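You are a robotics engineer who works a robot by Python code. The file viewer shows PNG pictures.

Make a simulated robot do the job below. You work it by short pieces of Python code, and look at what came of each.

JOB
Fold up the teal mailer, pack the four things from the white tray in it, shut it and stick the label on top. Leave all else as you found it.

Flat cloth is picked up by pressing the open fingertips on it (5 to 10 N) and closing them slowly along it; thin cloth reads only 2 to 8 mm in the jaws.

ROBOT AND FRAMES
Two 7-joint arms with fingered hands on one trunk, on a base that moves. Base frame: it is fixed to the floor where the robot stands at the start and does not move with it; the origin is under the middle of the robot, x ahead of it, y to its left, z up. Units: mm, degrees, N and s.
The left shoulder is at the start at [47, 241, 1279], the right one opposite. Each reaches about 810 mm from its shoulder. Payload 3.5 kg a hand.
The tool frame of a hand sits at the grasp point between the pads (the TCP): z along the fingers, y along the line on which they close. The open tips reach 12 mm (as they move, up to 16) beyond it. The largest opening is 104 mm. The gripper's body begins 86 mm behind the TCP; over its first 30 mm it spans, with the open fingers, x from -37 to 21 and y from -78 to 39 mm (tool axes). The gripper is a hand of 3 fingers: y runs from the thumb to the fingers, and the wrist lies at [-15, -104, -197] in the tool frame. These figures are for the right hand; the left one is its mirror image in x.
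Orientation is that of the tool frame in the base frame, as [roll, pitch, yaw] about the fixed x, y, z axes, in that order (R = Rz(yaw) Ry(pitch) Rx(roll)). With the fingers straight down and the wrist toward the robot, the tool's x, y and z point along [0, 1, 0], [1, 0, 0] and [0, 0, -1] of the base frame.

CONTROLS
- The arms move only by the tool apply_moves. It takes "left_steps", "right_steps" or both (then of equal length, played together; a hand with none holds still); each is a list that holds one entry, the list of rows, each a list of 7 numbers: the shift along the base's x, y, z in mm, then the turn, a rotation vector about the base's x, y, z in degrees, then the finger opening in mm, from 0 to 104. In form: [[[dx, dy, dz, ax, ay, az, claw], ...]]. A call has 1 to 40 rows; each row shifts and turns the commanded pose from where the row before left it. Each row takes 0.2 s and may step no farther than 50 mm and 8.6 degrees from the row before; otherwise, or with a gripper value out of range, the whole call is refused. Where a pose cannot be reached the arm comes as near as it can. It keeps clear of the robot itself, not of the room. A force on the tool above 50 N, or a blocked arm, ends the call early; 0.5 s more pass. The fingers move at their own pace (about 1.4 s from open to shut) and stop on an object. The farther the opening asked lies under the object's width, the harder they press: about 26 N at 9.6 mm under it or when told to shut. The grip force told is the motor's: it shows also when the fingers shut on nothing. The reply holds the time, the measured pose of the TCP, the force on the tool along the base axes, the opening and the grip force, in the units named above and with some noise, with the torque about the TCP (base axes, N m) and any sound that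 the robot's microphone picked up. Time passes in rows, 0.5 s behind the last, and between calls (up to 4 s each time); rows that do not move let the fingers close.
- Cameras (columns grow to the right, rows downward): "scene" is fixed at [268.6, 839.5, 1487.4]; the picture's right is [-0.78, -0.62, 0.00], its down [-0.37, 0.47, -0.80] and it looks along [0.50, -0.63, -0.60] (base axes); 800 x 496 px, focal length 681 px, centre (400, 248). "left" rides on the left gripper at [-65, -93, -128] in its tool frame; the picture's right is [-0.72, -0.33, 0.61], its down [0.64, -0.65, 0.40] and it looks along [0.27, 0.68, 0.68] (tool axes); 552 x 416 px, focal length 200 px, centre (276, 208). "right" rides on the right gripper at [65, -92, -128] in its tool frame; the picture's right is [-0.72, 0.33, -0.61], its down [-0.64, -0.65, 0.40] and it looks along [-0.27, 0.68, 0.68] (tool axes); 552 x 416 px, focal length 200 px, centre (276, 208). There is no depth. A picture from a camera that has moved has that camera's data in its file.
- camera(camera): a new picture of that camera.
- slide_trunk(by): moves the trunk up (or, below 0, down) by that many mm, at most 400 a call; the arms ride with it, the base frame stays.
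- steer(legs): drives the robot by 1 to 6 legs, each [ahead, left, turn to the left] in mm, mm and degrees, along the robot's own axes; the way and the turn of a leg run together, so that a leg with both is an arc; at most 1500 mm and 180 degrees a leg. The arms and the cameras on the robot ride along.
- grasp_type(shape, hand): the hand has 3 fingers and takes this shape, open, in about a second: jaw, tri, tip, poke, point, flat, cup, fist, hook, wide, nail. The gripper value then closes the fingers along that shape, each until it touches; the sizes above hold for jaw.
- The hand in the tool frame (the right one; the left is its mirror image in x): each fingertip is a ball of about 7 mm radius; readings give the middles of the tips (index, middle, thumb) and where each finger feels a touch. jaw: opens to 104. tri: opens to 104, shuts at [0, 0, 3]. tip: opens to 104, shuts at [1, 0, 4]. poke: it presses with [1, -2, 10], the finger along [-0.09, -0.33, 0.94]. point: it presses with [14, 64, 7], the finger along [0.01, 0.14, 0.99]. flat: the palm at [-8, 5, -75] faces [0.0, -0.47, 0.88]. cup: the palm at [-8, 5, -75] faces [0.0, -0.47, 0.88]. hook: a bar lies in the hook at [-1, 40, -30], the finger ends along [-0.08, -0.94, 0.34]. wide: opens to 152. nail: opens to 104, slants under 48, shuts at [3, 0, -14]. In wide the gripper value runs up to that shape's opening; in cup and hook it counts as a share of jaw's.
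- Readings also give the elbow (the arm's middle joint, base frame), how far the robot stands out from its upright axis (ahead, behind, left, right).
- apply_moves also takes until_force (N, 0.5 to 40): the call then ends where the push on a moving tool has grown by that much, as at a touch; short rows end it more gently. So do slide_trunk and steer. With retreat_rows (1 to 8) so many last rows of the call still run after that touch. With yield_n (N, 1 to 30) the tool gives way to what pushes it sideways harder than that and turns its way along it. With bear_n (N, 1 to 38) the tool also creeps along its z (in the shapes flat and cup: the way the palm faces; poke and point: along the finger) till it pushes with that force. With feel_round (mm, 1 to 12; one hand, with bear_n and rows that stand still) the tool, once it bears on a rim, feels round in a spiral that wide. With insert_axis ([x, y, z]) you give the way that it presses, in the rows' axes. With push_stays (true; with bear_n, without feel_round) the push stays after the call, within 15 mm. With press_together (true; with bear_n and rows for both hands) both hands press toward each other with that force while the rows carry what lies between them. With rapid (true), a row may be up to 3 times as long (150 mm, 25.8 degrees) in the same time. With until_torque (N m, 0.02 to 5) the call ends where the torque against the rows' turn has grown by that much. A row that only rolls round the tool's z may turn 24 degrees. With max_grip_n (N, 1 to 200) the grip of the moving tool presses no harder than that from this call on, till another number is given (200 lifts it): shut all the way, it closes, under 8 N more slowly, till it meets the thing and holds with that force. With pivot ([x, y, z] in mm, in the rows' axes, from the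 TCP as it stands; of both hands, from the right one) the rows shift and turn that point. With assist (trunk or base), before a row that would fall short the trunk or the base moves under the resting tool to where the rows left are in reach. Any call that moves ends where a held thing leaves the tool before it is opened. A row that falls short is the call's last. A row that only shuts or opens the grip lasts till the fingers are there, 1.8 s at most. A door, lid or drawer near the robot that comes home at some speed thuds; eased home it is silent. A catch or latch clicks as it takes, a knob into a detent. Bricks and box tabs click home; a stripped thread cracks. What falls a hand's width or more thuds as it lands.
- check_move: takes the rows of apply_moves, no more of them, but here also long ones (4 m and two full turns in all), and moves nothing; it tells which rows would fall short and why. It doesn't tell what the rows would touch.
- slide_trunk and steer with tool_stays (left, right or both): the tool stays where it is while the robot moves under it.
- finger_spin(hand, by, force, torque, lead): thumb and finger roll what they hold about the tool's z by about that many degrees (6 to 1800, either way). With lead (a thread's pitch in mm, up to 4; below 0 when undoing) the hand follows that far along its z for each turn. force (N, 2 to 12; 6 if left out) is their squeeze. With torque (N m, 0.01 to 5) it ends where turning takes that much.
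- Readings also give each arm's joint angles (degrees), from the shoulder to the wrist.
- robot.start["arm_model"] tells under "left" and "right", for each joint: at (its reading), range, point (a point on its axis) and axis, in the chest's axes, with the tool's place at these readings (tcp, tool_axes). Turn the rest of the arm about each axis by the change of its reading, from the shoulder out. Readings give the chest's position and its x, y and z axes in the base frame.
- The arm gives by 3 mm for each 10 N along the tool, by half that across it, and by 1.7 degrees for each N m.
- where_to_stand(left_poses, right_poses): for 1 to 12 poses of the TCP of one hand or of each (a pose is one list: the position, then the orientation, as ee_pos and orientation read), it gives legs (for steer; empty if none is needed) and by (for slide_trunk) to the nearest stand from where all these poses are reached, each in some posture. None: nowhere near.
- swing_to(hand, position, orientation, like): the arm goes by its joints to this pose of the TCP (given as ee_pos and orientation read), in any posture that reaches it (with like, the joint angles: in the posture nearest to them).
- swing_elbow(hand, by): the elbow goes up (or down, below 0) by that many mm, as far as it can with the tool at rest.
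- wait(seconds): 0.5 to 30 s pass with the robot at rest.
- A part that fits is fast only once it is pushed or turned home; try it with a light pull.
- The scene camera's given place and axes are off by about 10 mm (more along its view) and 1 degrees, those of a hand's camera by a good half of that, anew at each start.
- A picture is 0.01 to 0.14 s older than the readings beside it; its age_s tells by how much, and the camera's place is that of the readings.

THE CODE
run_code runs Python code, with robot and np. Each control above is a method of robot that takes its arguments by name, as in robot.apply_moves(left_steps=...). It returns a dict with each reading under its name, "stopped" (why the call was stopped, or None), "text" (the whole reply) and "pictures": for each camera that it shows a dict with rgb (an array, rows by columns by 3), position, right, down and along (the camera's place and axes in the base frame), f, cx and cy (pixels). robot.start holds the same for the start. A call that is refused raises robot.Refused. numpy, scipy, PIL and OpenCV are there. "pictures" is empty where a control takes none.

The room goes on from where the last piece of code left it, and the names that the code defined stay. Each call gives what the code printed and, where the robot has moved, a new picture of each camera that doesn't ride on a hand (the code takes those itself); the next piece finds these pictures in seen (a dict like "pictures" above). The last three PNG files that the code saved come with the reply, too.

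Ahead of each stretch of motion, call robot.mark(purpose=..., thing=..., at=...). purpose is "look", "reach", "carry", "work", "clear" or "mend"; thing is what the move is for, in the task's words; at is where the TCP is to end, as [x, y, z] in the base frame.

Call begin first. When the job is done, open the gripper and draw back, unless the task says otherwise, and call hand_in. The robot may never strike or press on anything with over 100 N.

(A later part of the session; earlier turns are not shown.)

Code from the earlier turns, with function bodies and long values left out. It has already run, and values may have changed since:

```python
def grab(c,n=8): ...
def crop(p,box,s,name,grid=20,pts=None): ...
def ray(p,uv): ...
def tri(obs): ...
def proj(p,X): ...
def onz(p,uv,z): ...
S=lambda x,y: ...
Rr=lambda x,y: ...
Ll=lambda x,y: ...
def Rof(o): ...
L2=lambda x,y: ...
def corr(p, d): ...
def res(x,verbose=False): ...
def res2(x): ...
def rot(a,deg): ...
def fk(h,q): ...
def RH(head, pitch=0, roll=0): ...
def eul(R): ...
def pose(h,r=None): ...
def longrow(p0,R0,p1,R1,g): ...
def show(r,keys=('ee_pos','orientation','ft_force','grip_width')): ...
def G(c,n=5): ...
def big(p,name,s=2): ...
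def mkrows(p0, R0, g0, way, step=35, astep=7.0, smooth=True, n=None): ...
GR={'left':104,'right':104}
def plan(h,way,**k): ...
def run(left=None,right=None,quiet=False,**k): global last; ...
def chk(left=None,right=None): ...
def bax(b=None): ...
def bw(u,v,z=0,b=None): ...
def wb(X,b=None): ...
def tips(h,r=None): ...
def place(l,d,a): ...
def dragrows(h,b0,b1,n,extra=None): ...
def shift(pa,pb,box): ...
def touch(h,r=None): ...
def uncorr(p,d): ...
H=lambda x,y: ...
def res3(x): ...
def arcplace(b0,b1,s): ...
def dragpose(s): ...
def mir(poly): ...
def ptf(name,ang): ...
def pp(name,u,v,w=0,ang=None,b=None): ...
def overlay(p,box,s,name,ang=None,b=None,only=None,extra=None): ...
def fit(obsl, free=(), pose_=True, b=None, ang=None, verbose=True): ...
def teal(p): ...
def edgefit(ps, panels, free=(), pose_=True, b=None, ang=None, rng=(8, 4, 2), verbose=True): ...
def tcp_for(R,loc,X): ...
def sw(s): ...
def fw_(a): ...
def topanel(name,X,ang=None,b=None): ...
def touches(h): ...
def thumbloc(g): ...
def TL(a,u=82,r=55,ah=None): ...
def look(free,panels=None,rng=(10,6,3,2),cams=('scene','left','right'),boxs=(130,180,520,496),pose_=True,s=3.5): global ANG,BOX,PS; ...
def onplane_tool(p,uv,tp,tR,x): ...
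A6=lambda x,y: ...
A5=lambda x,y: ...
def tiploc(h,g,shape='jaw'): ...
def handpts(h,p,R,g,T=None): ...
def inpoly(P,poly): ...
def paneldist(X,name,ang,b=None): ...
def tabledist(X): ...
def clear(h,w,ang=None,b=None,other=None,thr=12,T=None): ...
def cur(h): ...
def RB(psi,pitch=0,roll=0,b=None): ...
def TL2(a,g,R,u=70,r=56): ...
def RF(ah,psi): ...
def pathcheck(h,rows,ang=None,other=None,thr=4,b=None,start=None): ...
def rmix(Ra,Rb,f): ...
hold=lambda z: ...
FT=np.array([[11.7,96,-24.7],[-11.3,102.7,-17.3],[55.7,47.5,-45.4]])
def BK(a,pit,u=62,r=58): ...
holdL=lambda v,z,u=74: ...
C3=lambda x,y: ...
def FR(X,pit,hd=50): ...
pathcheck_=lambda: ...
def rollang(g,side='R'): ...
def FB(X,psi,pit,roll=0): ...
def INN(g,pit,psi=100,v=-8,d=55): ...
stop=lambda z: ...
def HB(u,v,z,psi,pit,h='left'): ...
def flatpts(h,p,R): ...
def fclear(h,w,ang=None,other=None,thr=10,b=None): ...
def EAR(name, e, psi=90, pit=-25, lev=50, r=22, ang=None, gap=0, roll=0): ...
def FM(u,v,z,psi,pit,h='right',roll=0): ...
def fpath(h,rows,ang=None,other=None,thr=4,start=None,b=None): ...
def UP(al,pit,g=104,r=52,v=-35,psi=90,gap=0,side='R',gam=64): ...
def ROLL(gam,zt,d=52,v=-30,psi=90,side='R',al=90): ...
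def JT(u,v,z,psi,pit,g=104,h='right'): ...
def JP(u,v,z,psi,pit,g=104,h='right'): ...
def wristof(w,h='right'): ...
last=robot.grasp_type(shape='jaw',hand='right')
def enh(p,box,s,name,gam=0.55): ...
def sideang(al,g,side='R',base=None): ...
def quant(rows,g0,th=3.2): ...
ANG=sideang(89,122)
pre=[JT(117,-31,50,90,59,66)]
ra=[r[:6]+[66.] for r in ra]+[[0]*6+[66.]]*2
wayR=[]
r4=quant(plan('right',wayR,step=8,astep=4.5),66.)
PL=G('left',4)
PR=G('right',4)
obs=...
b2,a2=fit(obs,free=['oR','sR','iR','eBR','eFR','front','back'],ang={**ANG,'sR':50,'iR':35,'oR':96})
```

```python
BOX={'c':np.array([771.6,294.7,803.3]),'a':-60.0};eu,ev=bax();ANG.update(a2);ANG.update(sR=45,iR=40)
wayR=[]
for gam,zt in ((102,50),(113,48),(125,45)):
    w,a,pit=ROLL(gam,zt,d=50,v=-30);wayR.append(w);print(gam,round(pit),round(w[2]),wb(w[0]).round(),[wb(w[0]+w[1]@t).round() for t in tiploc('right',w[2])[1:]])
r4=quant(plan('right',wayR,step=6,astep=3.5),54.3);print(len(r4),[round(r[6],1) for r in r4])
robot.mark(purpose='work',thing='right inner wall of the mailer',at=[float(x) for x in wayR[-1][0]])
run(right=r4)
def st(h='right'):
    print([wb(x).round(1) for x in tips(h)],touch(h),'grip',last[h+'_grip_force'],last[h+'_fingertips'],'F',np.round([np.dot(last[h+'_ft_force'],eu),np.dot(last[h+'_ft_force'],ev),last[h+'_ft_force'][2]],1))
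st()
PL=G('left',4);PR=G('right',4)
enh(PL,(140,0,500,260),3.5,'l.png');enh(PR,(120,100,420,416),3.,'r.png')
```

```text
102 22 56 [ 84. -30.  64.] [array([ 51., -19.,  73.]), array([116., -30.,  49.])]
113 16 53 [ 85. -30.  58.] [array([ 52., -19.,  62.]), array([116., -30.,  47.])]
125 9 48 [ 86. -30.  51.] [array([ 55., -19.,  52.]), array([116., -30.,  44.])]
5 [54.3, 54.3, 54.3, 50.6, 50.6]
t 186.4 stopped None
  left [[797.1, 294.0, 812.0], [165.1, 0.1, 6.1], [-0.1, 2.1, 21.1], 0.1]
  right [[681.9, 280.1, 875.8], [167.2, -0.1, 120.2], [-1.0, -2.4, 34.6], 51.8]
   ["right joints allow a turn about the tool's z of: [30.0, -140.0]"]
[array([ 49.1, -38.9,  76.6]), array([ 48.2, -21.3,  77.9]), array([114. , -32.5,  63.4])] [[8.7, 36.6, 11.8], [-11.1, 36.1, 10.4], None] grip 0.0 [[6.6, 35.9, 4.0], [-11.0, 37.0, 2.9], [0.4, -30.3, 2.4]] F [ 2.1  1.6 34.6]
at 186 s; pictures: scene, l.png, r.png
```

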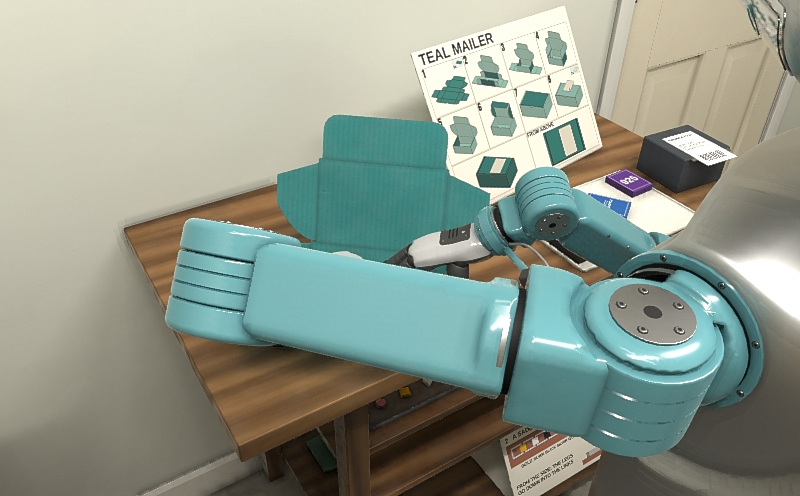

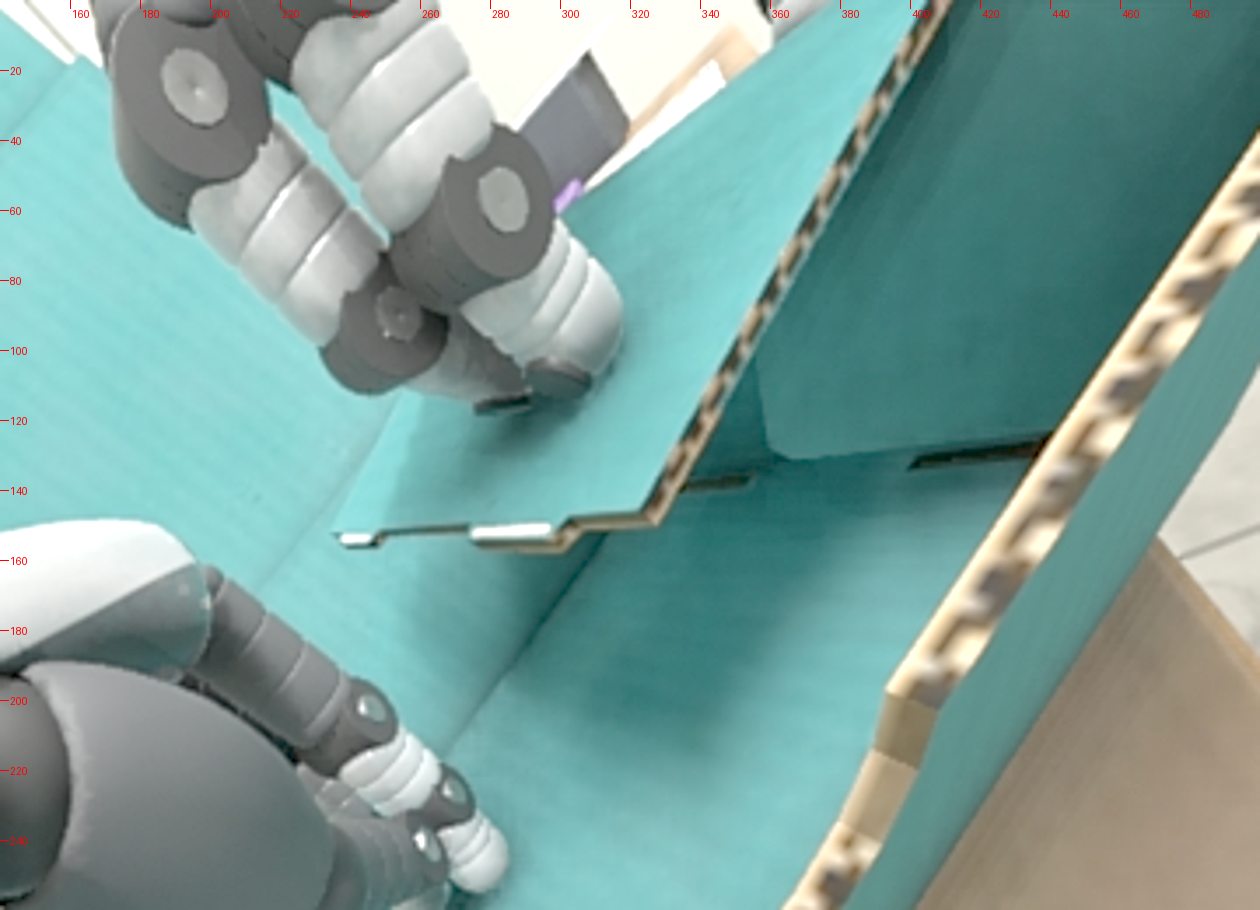

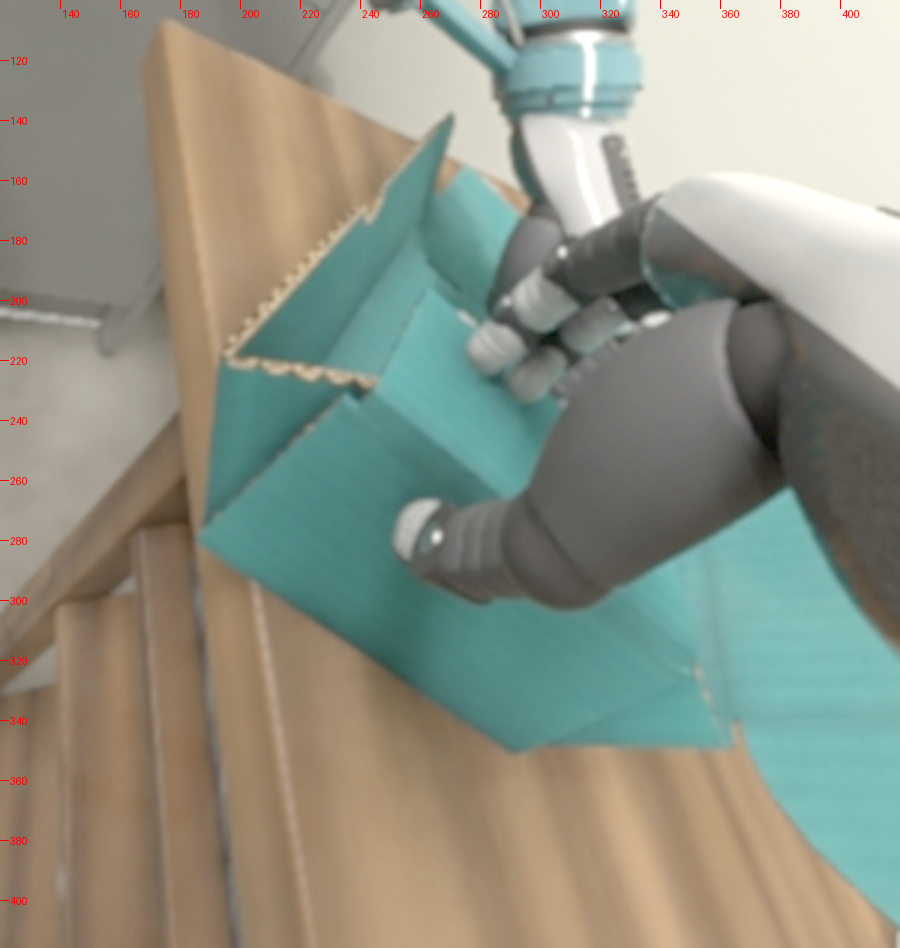

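```python
robot.mark(purpose='mend',thing='right inner wall of the mailer, pressure eased',at=[682,280,878])
run(right=[[0,0,6,0,0,0,GR['right']],[0,0,7,0,0,0,GR['right']]]+[[0]*6+[GR['right']]]*2)
st()
ANG.update(oR=98,sR=10,iR=80,eFR=113,eBR=110,front=67,back=68.5)
look(['front','back','oR','iR'],rng=(6,4,2))
```

```text
t 187.7 stopped None
  left [[797.1, 293.9, 812.0], [165.0, 0.3, 6.1], [-2.3, 0.9, 22.6], 0.1]
  right [[684.6, 279.6, 877.7], [168.8, 0.2, 119.9], [5.3, 3.7, 19.1], 50.7]
   ["right joints allow a turn about the tool's z of: [30.0, -140.0]"]
[array([ 52.2, -36.3,  76.7]), array([ 49.1, -19.5,  75.9]), array([115.4, -30.2,  65.6])] [[9.5, 31.7, 11.8], [-9.2, 34.0, 12.6], None] grip 0.0 [[5.9, 30.5, 3.7], [-10.9, 33.5, 5.1], [-0.2, -33.6, 2.3]] F [-6.4 -0.6 19.1]
edgefit [771.8 295.1 803.3] -60.16 {'front': np.float64(65.9), 'back': np.float64(67.8), 'oR': np.float64(93.7), 'iR': np.float64(84.3)} n [146, 159, 161] med 0.75
at 188 s; pictures: scene, a.png, l.png, r.png
```

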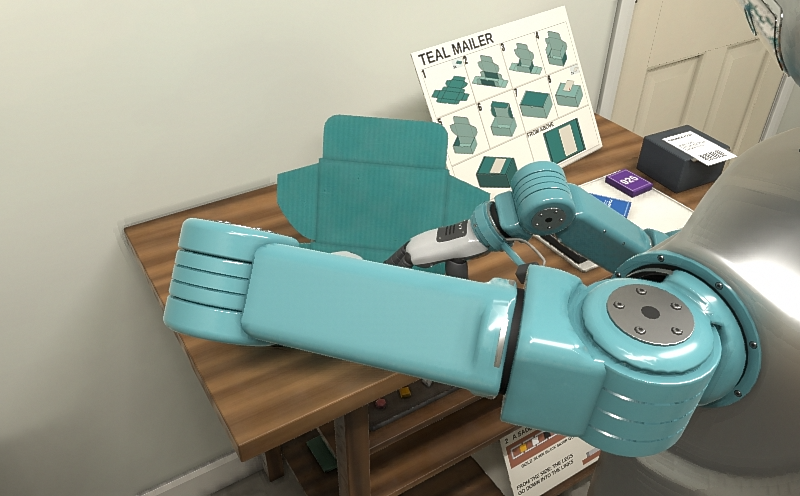

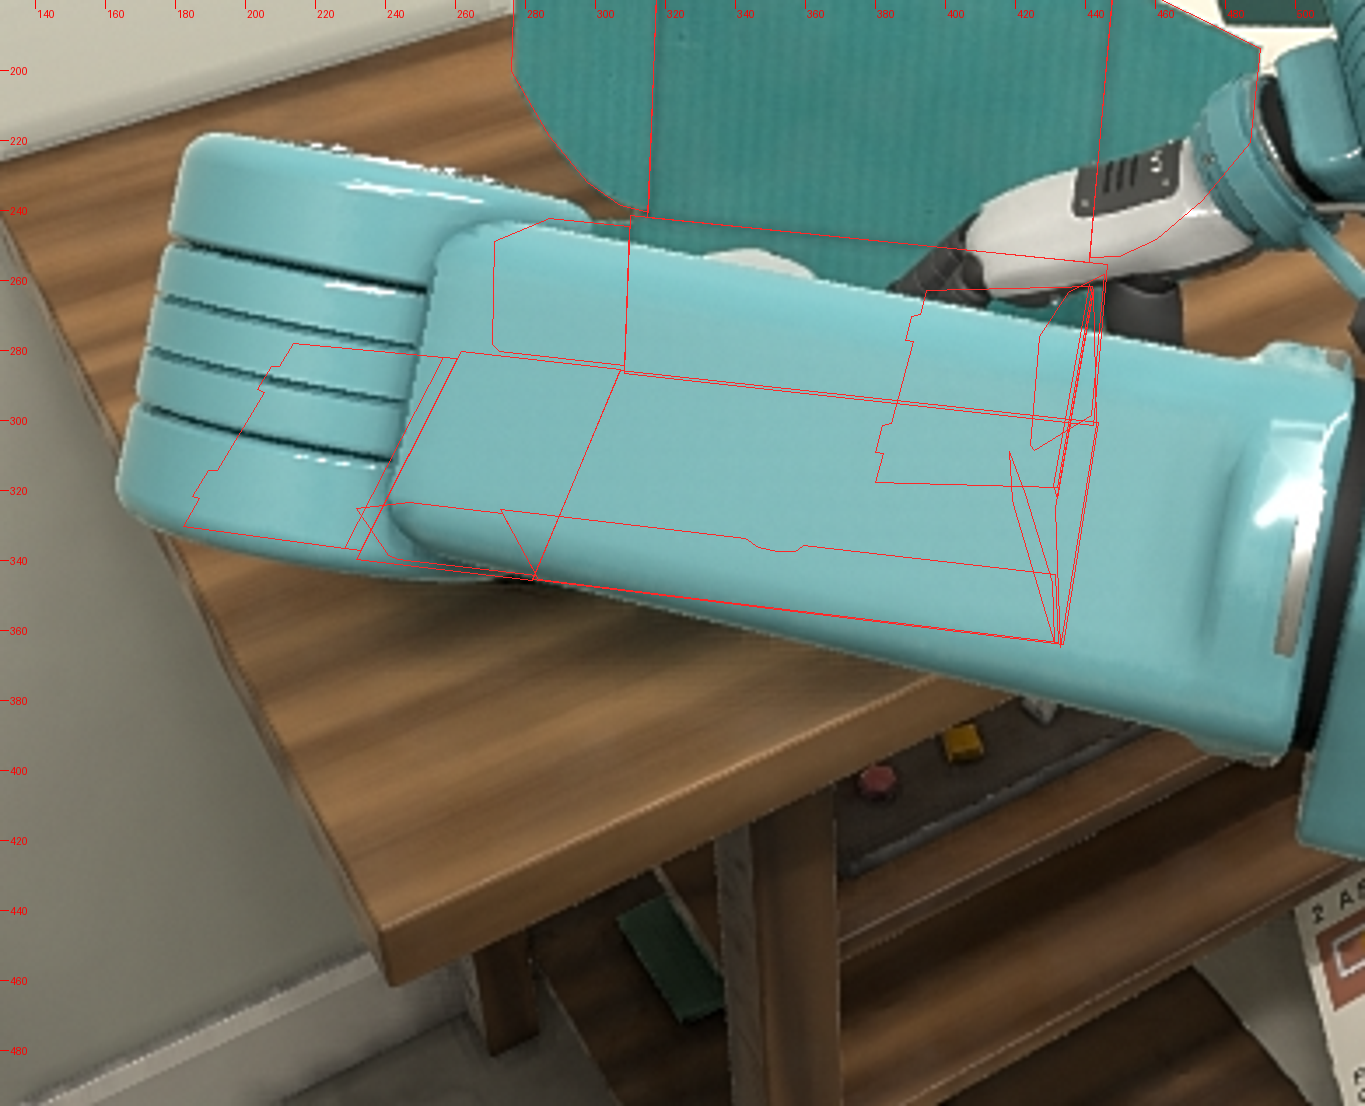

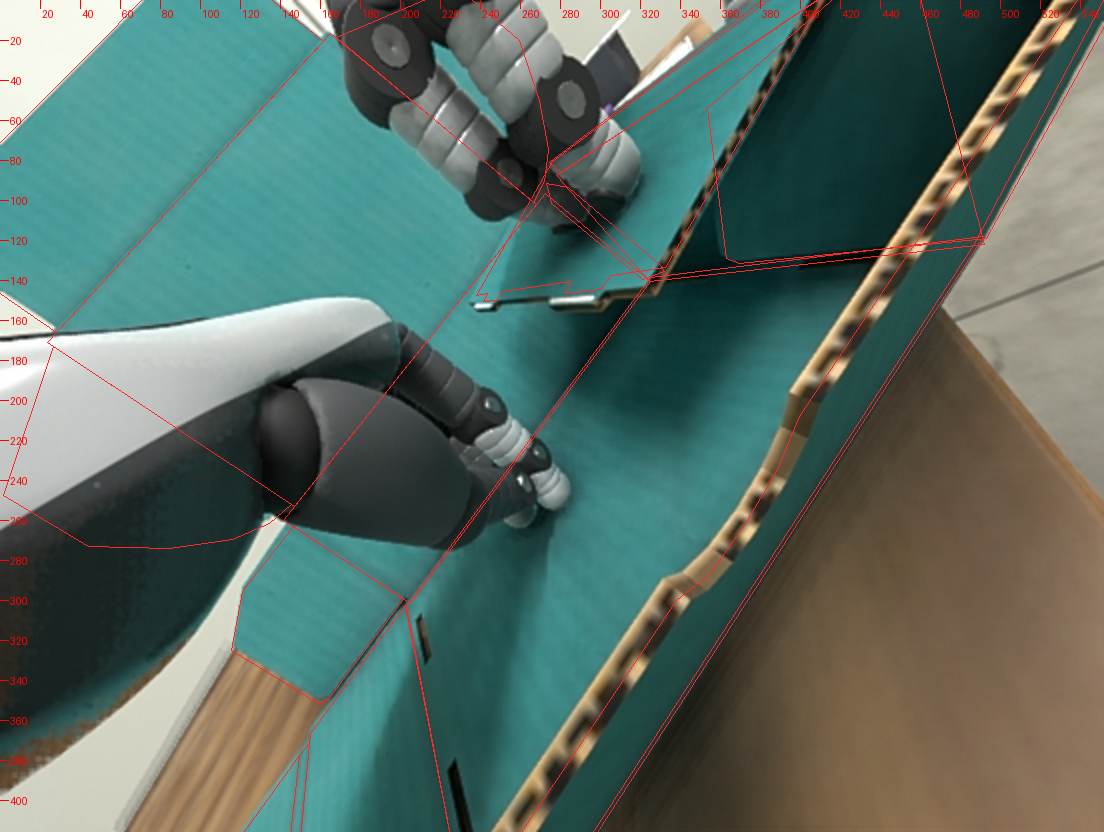

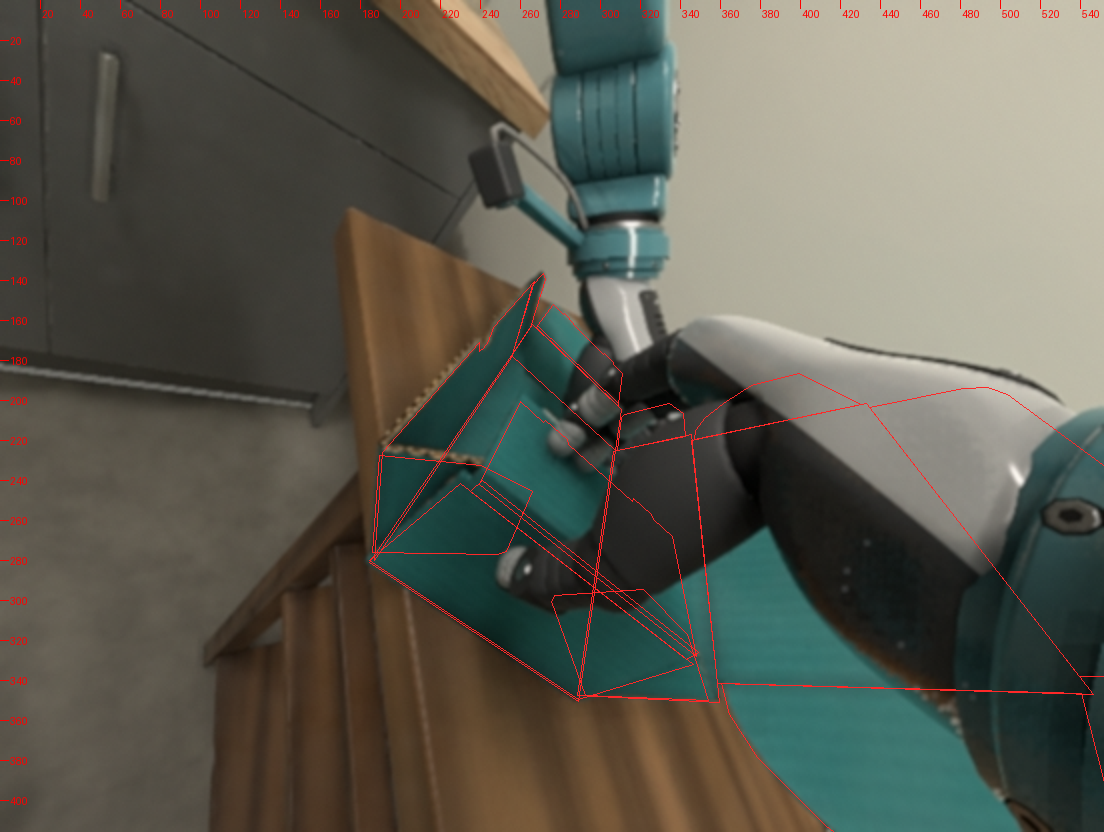

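```python
BOX={'c':np.array([771.6,294.8,803.3]),'a':-60.1};eu,ev=bax();ANG.update(front=66.5,back=68,oR=97,sR=10,iR=82);A0=dict(ANG)
FTL=FT*[-1,1,1]
def FLp(u,v,z,psi,pit,roll=0):
    R=RB(psi,pit,roll);return (tcp_for(R,FTL[1],bw(u,v,z)),R,104)
def EARL(name,e,psi,pit,z,lev=50,ang=None,gap=0,roll=0):
    sv=1 if name[1]=='B' else -1;a={**(ang or A0),name:e};R=RB(psi,pit,roll)
    # point of the ear at that lever and height
    P0=pp(name,-(105.3+lev),sv*67,-2.5,ang=a);P1=pp(name,-(105.3+lev),sv*127,-2.5,ang=a);f=(BOX['c'][2]+z-P0[2])/(P1[2]-P0[2]);X=P0+(P1-P0)*f
    n=pp(name,0,0,1,ang=a)-pp(name,0,0,0,ang=a);n[2]=0;n/=np.linalg.norm(n)
    p=tcp_for(R,(FTL[0]+FTL[1])/2,X-n*60)
    for i in range(120):
        P,Rd,N=flatpts('left',p,R);d=(paneldist(P,name,a)-Rd).min()
        if d<=gap+0.2: break
        p=p+n*min(max(d-gap,0.2),3)
    return (p,R,104),a,wb(p+R@FTL[1]),wb(p+R@FTL[0])
RH_=cur('right');SL=np.array([355,490,1147.])
for e,psi,pit,z in ((0,15,-24,38),(15,10,-25,40),(35,5,-25,42),(60,-5,-25,44),(90,-25,-25,44),(118,-40,-25,42),(143,-50,-25,40)):
    w,a,X,Xi=EARL('eBL',e,psi,pit,z);print('B',e,X.round(),Xi.round(),np.linalg.norm(wristof(w,'left')-SL).round(),fclear('left',w,a,other=RH_))
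for e,psi,pit,z in ((0,-25,-20,30),(30,-30,-22,34),(60,-40,-25,38),(90,-55,-25,40),(118,-65,-28,38),(143,-72,-32,36)):
    w,a,X,Xi=EARL('eFL',e,psi,pit,z,ang={**A0,'eBL':78});print('F',e,X.round(),Xi.round(),np.linalg.norm(wristof(w,'left')-SL).round(),fclear('left',w,a,other=RH_))
```

```text
B 0 [-167.  108.   33.] [-144.  111.   43.] 553.0 back/thumb:8 eBL/index:0+middle:3 lid/thumb:3 wL/index:5+thumb:5
B 15 [-173.   98.   35.] [-150.   99.   45.] 560.0 eBL/index:0+middle:9
B 35 [-176.   79.   37.] [-153.   78.   47.] 557.0 eBL/index:0
B 60 [-165.   54.   39.] [-143.   49.   49.] 549.0 eBL/index:0
B 90 [-133.   38.   39.] [-114.   25.   49.] 550.0 eBL/index:-0
B 118 [-99.  41.  37.] [-84.  23.  47.] 554.0 eBL/index:0+middle:5
B 143 [-80.  50.  35.] [-68.  31.  45.] 564.0 eBL/index:10+middle:0
F 0 [-165.  -88.   25.] [-146. -101.   35.] 523.0 eFL/index:9+middle:0
F 30 [-163.  -56.   29.] [-144.  -70.   39.] 541.0 eFL/index:0+middle:1
F 60 [-149.  -34.   33.] [-133.  -51.   43.] 556.0 eFL/index:0+middle:8
F 90 [-124.  -20.   35.] [-114.  -41.   45.] 568.0 eFL/index:0
F 118 [-100.  -18.   33.] [-92. -40.  43.] 559.0 eFL/index:0
F 143 [-79. -26.  31.] [-74. -48.  41.] 537.0 eFL/index:0
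at 188 s; pictures: none, as the robot has not moved
```

```python
wayB=[]
for e,psi,pit,z,lev,gap in ((0,6,-20,38,56,6),(15,6,-22,40,56,0),(35,2,-24,42,56,0),(60,-7,-25,44,55,0),(90,-25,-25,44,53,0),(118,-40,-25,42,51,0),(146,-49,-25,40,50,0)):
    w,a,X,Xi=EARL('eBL',e,psi,pit,z,lev=lev,gap=gap);wayB.append(w);print('B',e,X.round(),Xi.round(),np.linalg.norm(wristof(w,'left')-SL).round(),fclear('left',w,a,other=RH_))
wayF=[]
for e,psi,pit,z,gap in ((0,-22,-22,30,7),(8,-24,-22,30,0),(30,-30,-24,34,0),(60,-40,-27,38,0),(90,-53,-29,40,0),(118,-64,-30,38,0),(146,-72,-32,36,0)):
    w,a,X,Xi=EARL('eFL',e,psi,pit,z,ang={**A0,'eBL':80},gap=gap,lev=52);wayF.append(w);print('F',e,X.round(),Xi.round(),np.linalg.norm(wristof(w,'left')-SL).round(),fclear('left',w,a,other=RH_))
pL,RL=pose('left')
wf=FLp(-165,55,100,2,-16)
lift=[(pL+[0,0,28],RL,0),(bw(-70,0,85),RB(-16,4),0),(wf[0],wf[1],0)]
l1=plan('left',lift,step=32);print(len(l1),wb(wf[0]).round());pathcheck('left',l1,thr=12,other=RH_)
over=[FLp(-168,100,86,5,-18),FLp(-170,120,58,6,-20),wayB[0]]
l2=mkrows(*wf,over,step=24);print(len(l2));fpath('left',l2,thr=8,start=wf[:2])
l3=mkrows(*wayB[0],wayB[1:],step=15);print(len(l3))
t=chk(left=l1+l2+l3)
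```

```text
B 0 [-173.  120.   33.] [-150.  118.   43.] 565.0 back/thumb:8 eBL/index:6 lid/thumb:6 wL/index:8+thumb:5
B 15 [-179.   96.   35.] [-156.   95.   45.] 560.0 eBL/index:0
B 35 [-181.   75.   37.] [-158.   73.   47.] 560.0 eBL/index:0
B 60 [-166.   48.   39.] [-143.   43.   49.] 549.0 eBL/index:0
B 90 [-133.   34.   39.] [-114.   22.   49.] 548.0 eBL/index:0
B 118 [-99.  40.  37.] [-83.  23.  47.] 553.0 eBL/index:0+middle:5
B 146 [-79.  51.  35.] [-66.  32.  45.] 562.0 eBL/middle:0
F 0 [-167.  -96.   25.] [-147. -107.   35.] 515.0 eFL/middle:7
F 8 [-168.  -78.   25.] [-149.  -91.   35.] 526.0 eFL/index:5+middle:0
F 30 [-164.  -55.   29.] [-146.  -69.   39.] 542.0 eFL/index:0+middle:1
F 60 [-150.  -33.   33.] [-134.  -49.   43.] 555.0 eFL/index:0+middle:8
F 90 [-126.  -18.   35.] [-114.  -38.   45.] 560.0 eFL/index:0
F 118 [-99. -16.  33.] [-91. -38.  43.] 553.0 eFL/index:0
F 146 [-75. -26.  31.] [-70. -48.  41.] 534.0 eFL/index:0
7 [-150.  -48.  112.]
5
  row 2 wL/index:5
  row 3 wL/index:-4
  row 4 wL/index:-2
  row 5 back/thumb:8 eBL/index:6 lid/thumb:6 wL/index:8+thumb:5
12
every row is in reach
left fingertips at the last pose, as now bent (base frame): [[881.0, 395.0, 853.0], [897.0, 385.0, 851.0], [886.0, 384.0, 852.0]]
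at 188 s; pictures: scene
```

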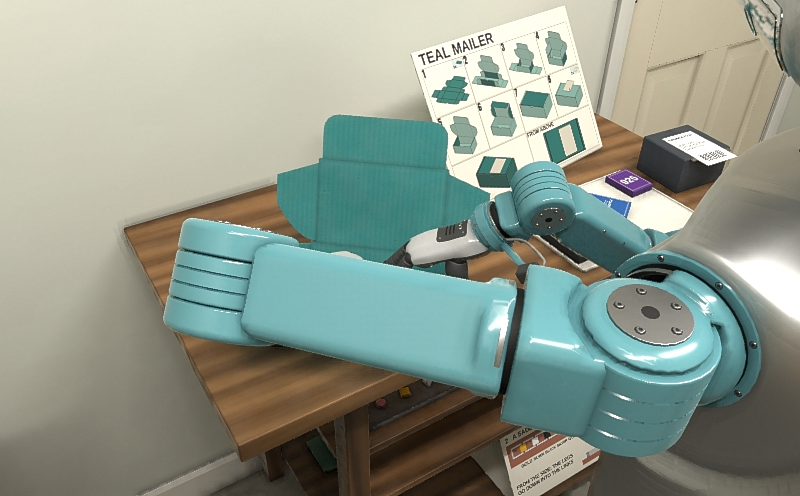

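```python
wf=FLp(-184,52,92,2,-17)
lift=[(pL+[0,0,30],RL,0),(bw(-80,0,84),RB(-16,4),0),(wf[0]+[0,0,6],wf[1],0)]
l1=plan('left',lift,step=32);pathcheck('left',l1,thr=12,other=RH_)
d=-3*eu+[0,0,5]
robot.mark(purpose='mend',thing='right inner wall of the mailer, pressure eased',at=[686,281,879])
run(right=[[float(d[0]),float(d[1]),5,0,0,0,GR['right']]],quiet=True);st()
robot.mark(purpose='reach',thing='back left ear of the mailer',at=[float(x) for x in wayB[0][0]])
run(left=l1)
last=robot.grasp_type(shape='flat',hand='left');GR['left']=104;show(last);st();st('left')
look(['front','back'],rng=(6,4,2))
```

```text
[array([ 51.1, -36.6,  79. ]), array([ 48.6, -18.9,  79.6]), array([114.7, -30.3,  68.3])] [None, [-9.6, 31.3, 12.9], None] grip 0.1 [[6.1, 30.9, 3.4], [-11.6, 33.5, 3.3], [-0.2, -33.6, 2.3]] F [-6.5 -0.8 12.2]
t 190.6 stopped None
  left [[891.1, 424.9, 902.5], [-162.5, 0.1, 31.6], [0.6, 0.0, 0.0], 0.1]
  right [[685.3, 280.2, 880.2], [169.7, 0.1, 120.2], [-0.9, 3.1, 15.1], 50.4]
   ["left joints allow a turn about the tool's z of: [20.0, -10.0]"]
t 191.5 stopped None
  left [[892.0, 424.8, 903.2], [-162.5, 0.0, 31.6], [-0.1, 0.0, -0.3], 96.1]
  right [[685.8, 279.6, 878.7], [169.7, 0.2, 119.9], [-0.5, 1.7, 13.1], 51.0]
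[array([ 50.2, -35.4,  78.1]), array([ 49.6, -18.6,  77.8]), array([113.8, -29.3,  66. ])] [None, [-8.9, 31.0, 10.6], None] grip 0.1 [[5.8, 31.7, 3.0], [-11.0, 32.2, 3.5], [-0.3, -33.0, 3.6]] F [-0.4 -1.7 13.1]
[array([-159.8,   41.4,   90.3]), array([-183.1,   48.4,   84.3]), array([-128.2,   13.9,  126.4])] None grip 0.1 [[-12.2, 92.3, -19.0], [10.9, 101.4, -15.6], [-42.9, 54.3, -44.9]] F [ 0.1 -0.  -0.3]
edgefit [770.  295.7 803.3] -60.74 {'front': np.float64(68.7), 'back': np.float64(68.8)} n [223, 129, 169] med 0.83
at 192 s; pictures: scene, a.png, l.png, r.png
```

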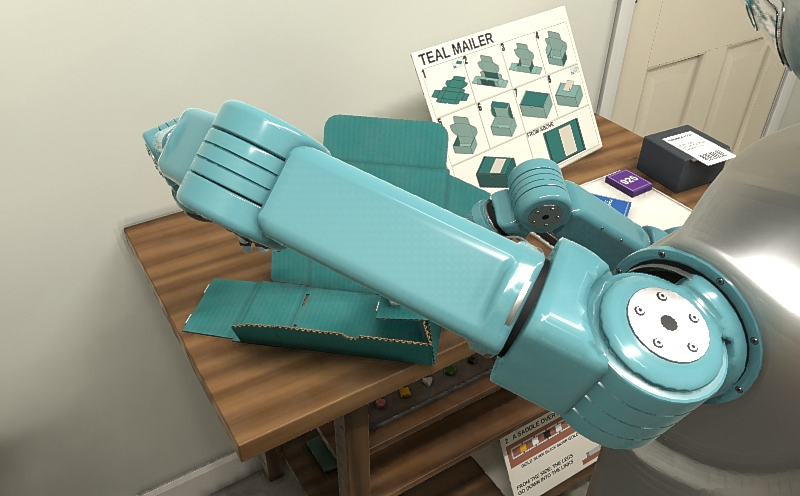

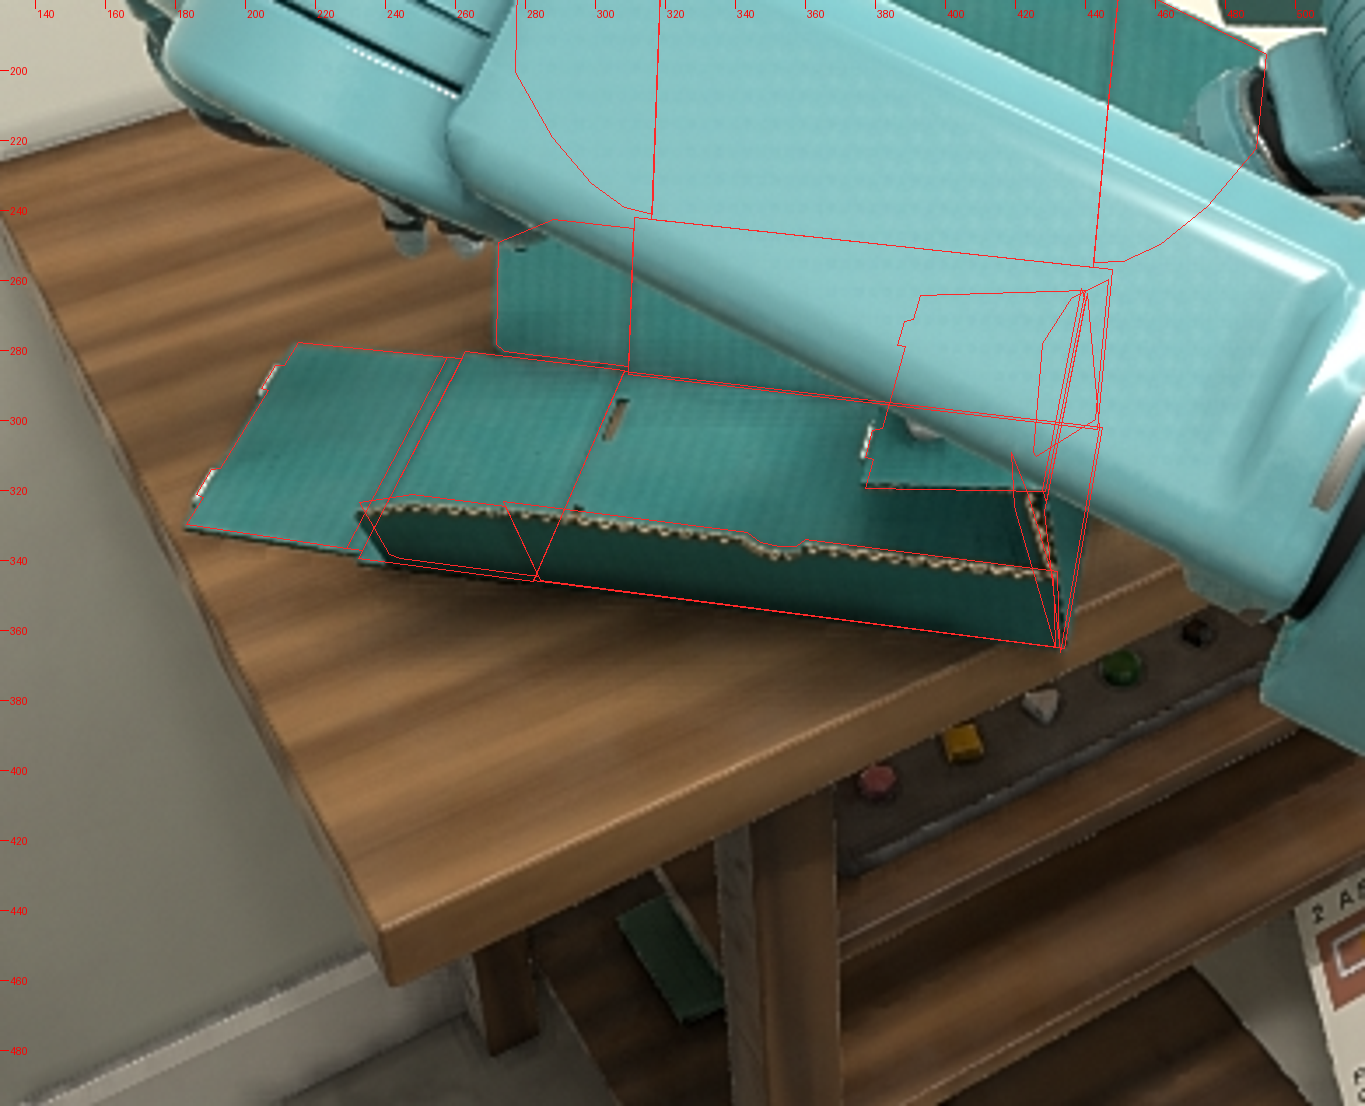

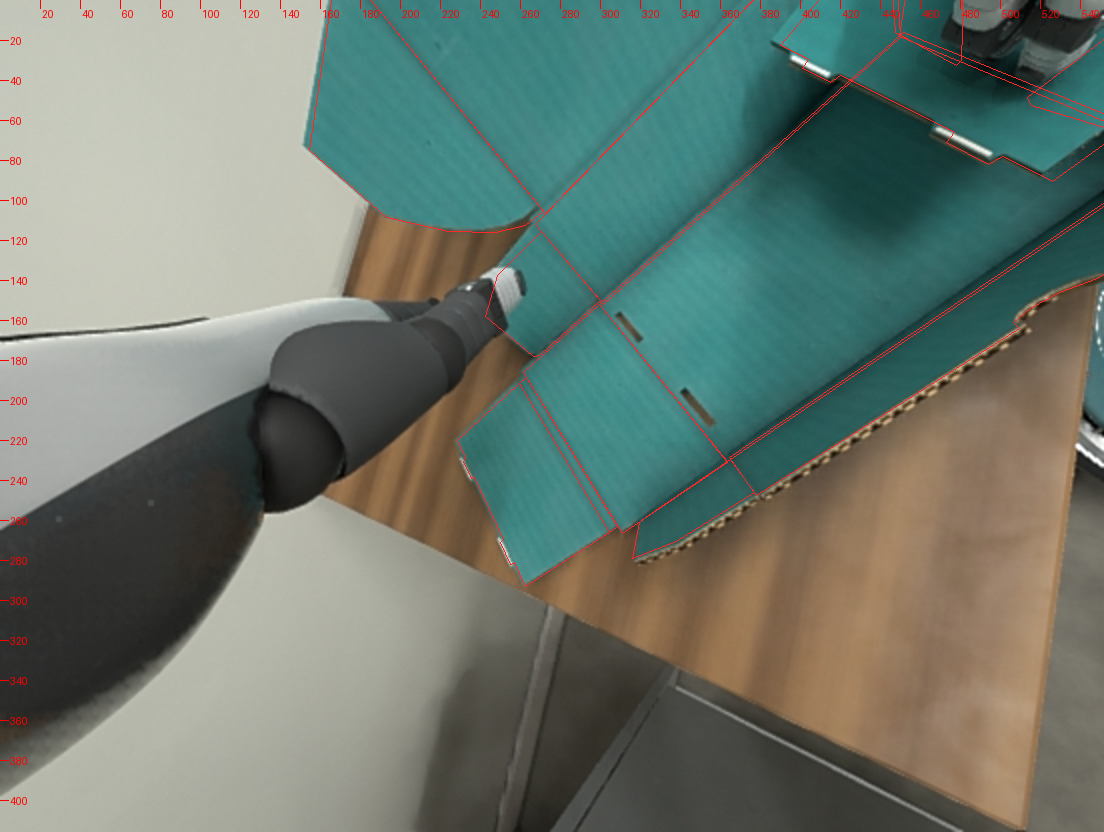

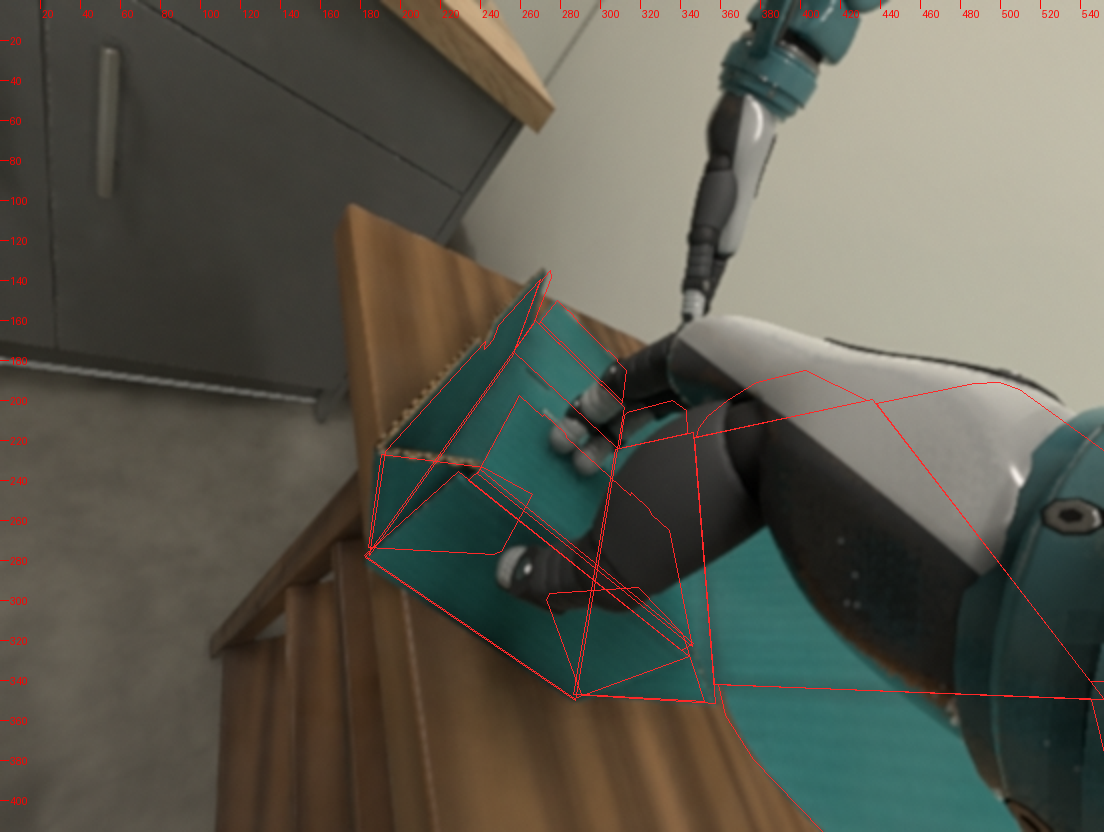

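```python
eu,ev=bax();ANG.update(front=68,back=68.5);A0=dict(ANG);RH_=cur('right')
wayB=[]
for e,psi,pit,z,lev,gap in ((0,6,-20,38,59,6),(15,6,-22,40,58,0),(35,2,-24,42,57,0),(60,-7,-25,44,55,0),(90,-25,-25,44,53,0),(118,-40,-25,42,51,0),(146,-48,-25,40,50,0)):
    w,a,X,Xi=EARL('eBL',e,psi,pit,z,lev=lev,gap=gap);wayB.append(w)
over=[FLp(-194,94,62,5,-19),FLp(-188,118,42,6,-20),wayB[0]]
l2=plan('left',over,step=22);print(len(l2));fpath('left',l2,thr=8)
l3=mkrows(*wayB[0],wayB[1:],step=15);print(len(l3))
t=chk(left=l2+l3)
if 'short' not in t:
    robot.mark(purpose='work',thing='back left ear of the mailer',at=[float(x) for x in wayB[-1][0]])
    run(left=l2+l3);st();st('left')
    ANG['eBL']=140
    look(['front','back','eBL'],rng=(8,5,3,2))
```

```text
5
  row 5 eBL/index:6 wL/thumb:6
12
every row is in reach
left fingertips at the last pose, as now bent (base frame): [[845.0, 305.0, 843.0], [865.0, 292.0, 836.0], [823.0, 337.0, 883.0]]
t 196.2 stopped None
  left [[886.0, 386.5, 865.0], [-154.7, 0.2, -18.6], [0.3, 0.6, -0.1], 96.1]
  right [[685.4, 279.9, 878.8], [169.7, 0.2, 119.9], [-2.6, 1.9, 14.4], 51.3]
   ["left joints allow a turn about the tool's z of: [10.0, -40.0]"]
[array([ 49.9, -33.7,  78.2]), array([ 48.4, -16.5,  77.8]), array([113.4, -26.9,  66.1])] [None, [-10.5, 31.7, 11.7], None] grip 0.1 [[5.8, 31.7, 3.0], [-11.4, 32.9, 3.7], [-0.3, -33.0, 3.6]] F [ 1.3 -2.9 14.4]
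[array([-65.4,  34.6,  43.3]), array([-74.1,  55.5,  33.8]), array([-64.9,  -3.7,  80.3])] [None, [14.3, 115.5, -19.3], None] grip 0.0 [[-11.4, 96.3, -25.1], [10.0, 107.1, -19.8], [-40.2, 57.6, -47.6]] F [-0.6 -0.4 -0.1]
edgefit [770.1 295.6 803.3] -60.95 {'front': np.float64(69.2), 'back': np.float64(69.6), 'eBL': np.float64(143.2)} n [211, 115, 172] med 1.03
at 196 s; pictures: scene, a.png, l.png, r.png
```

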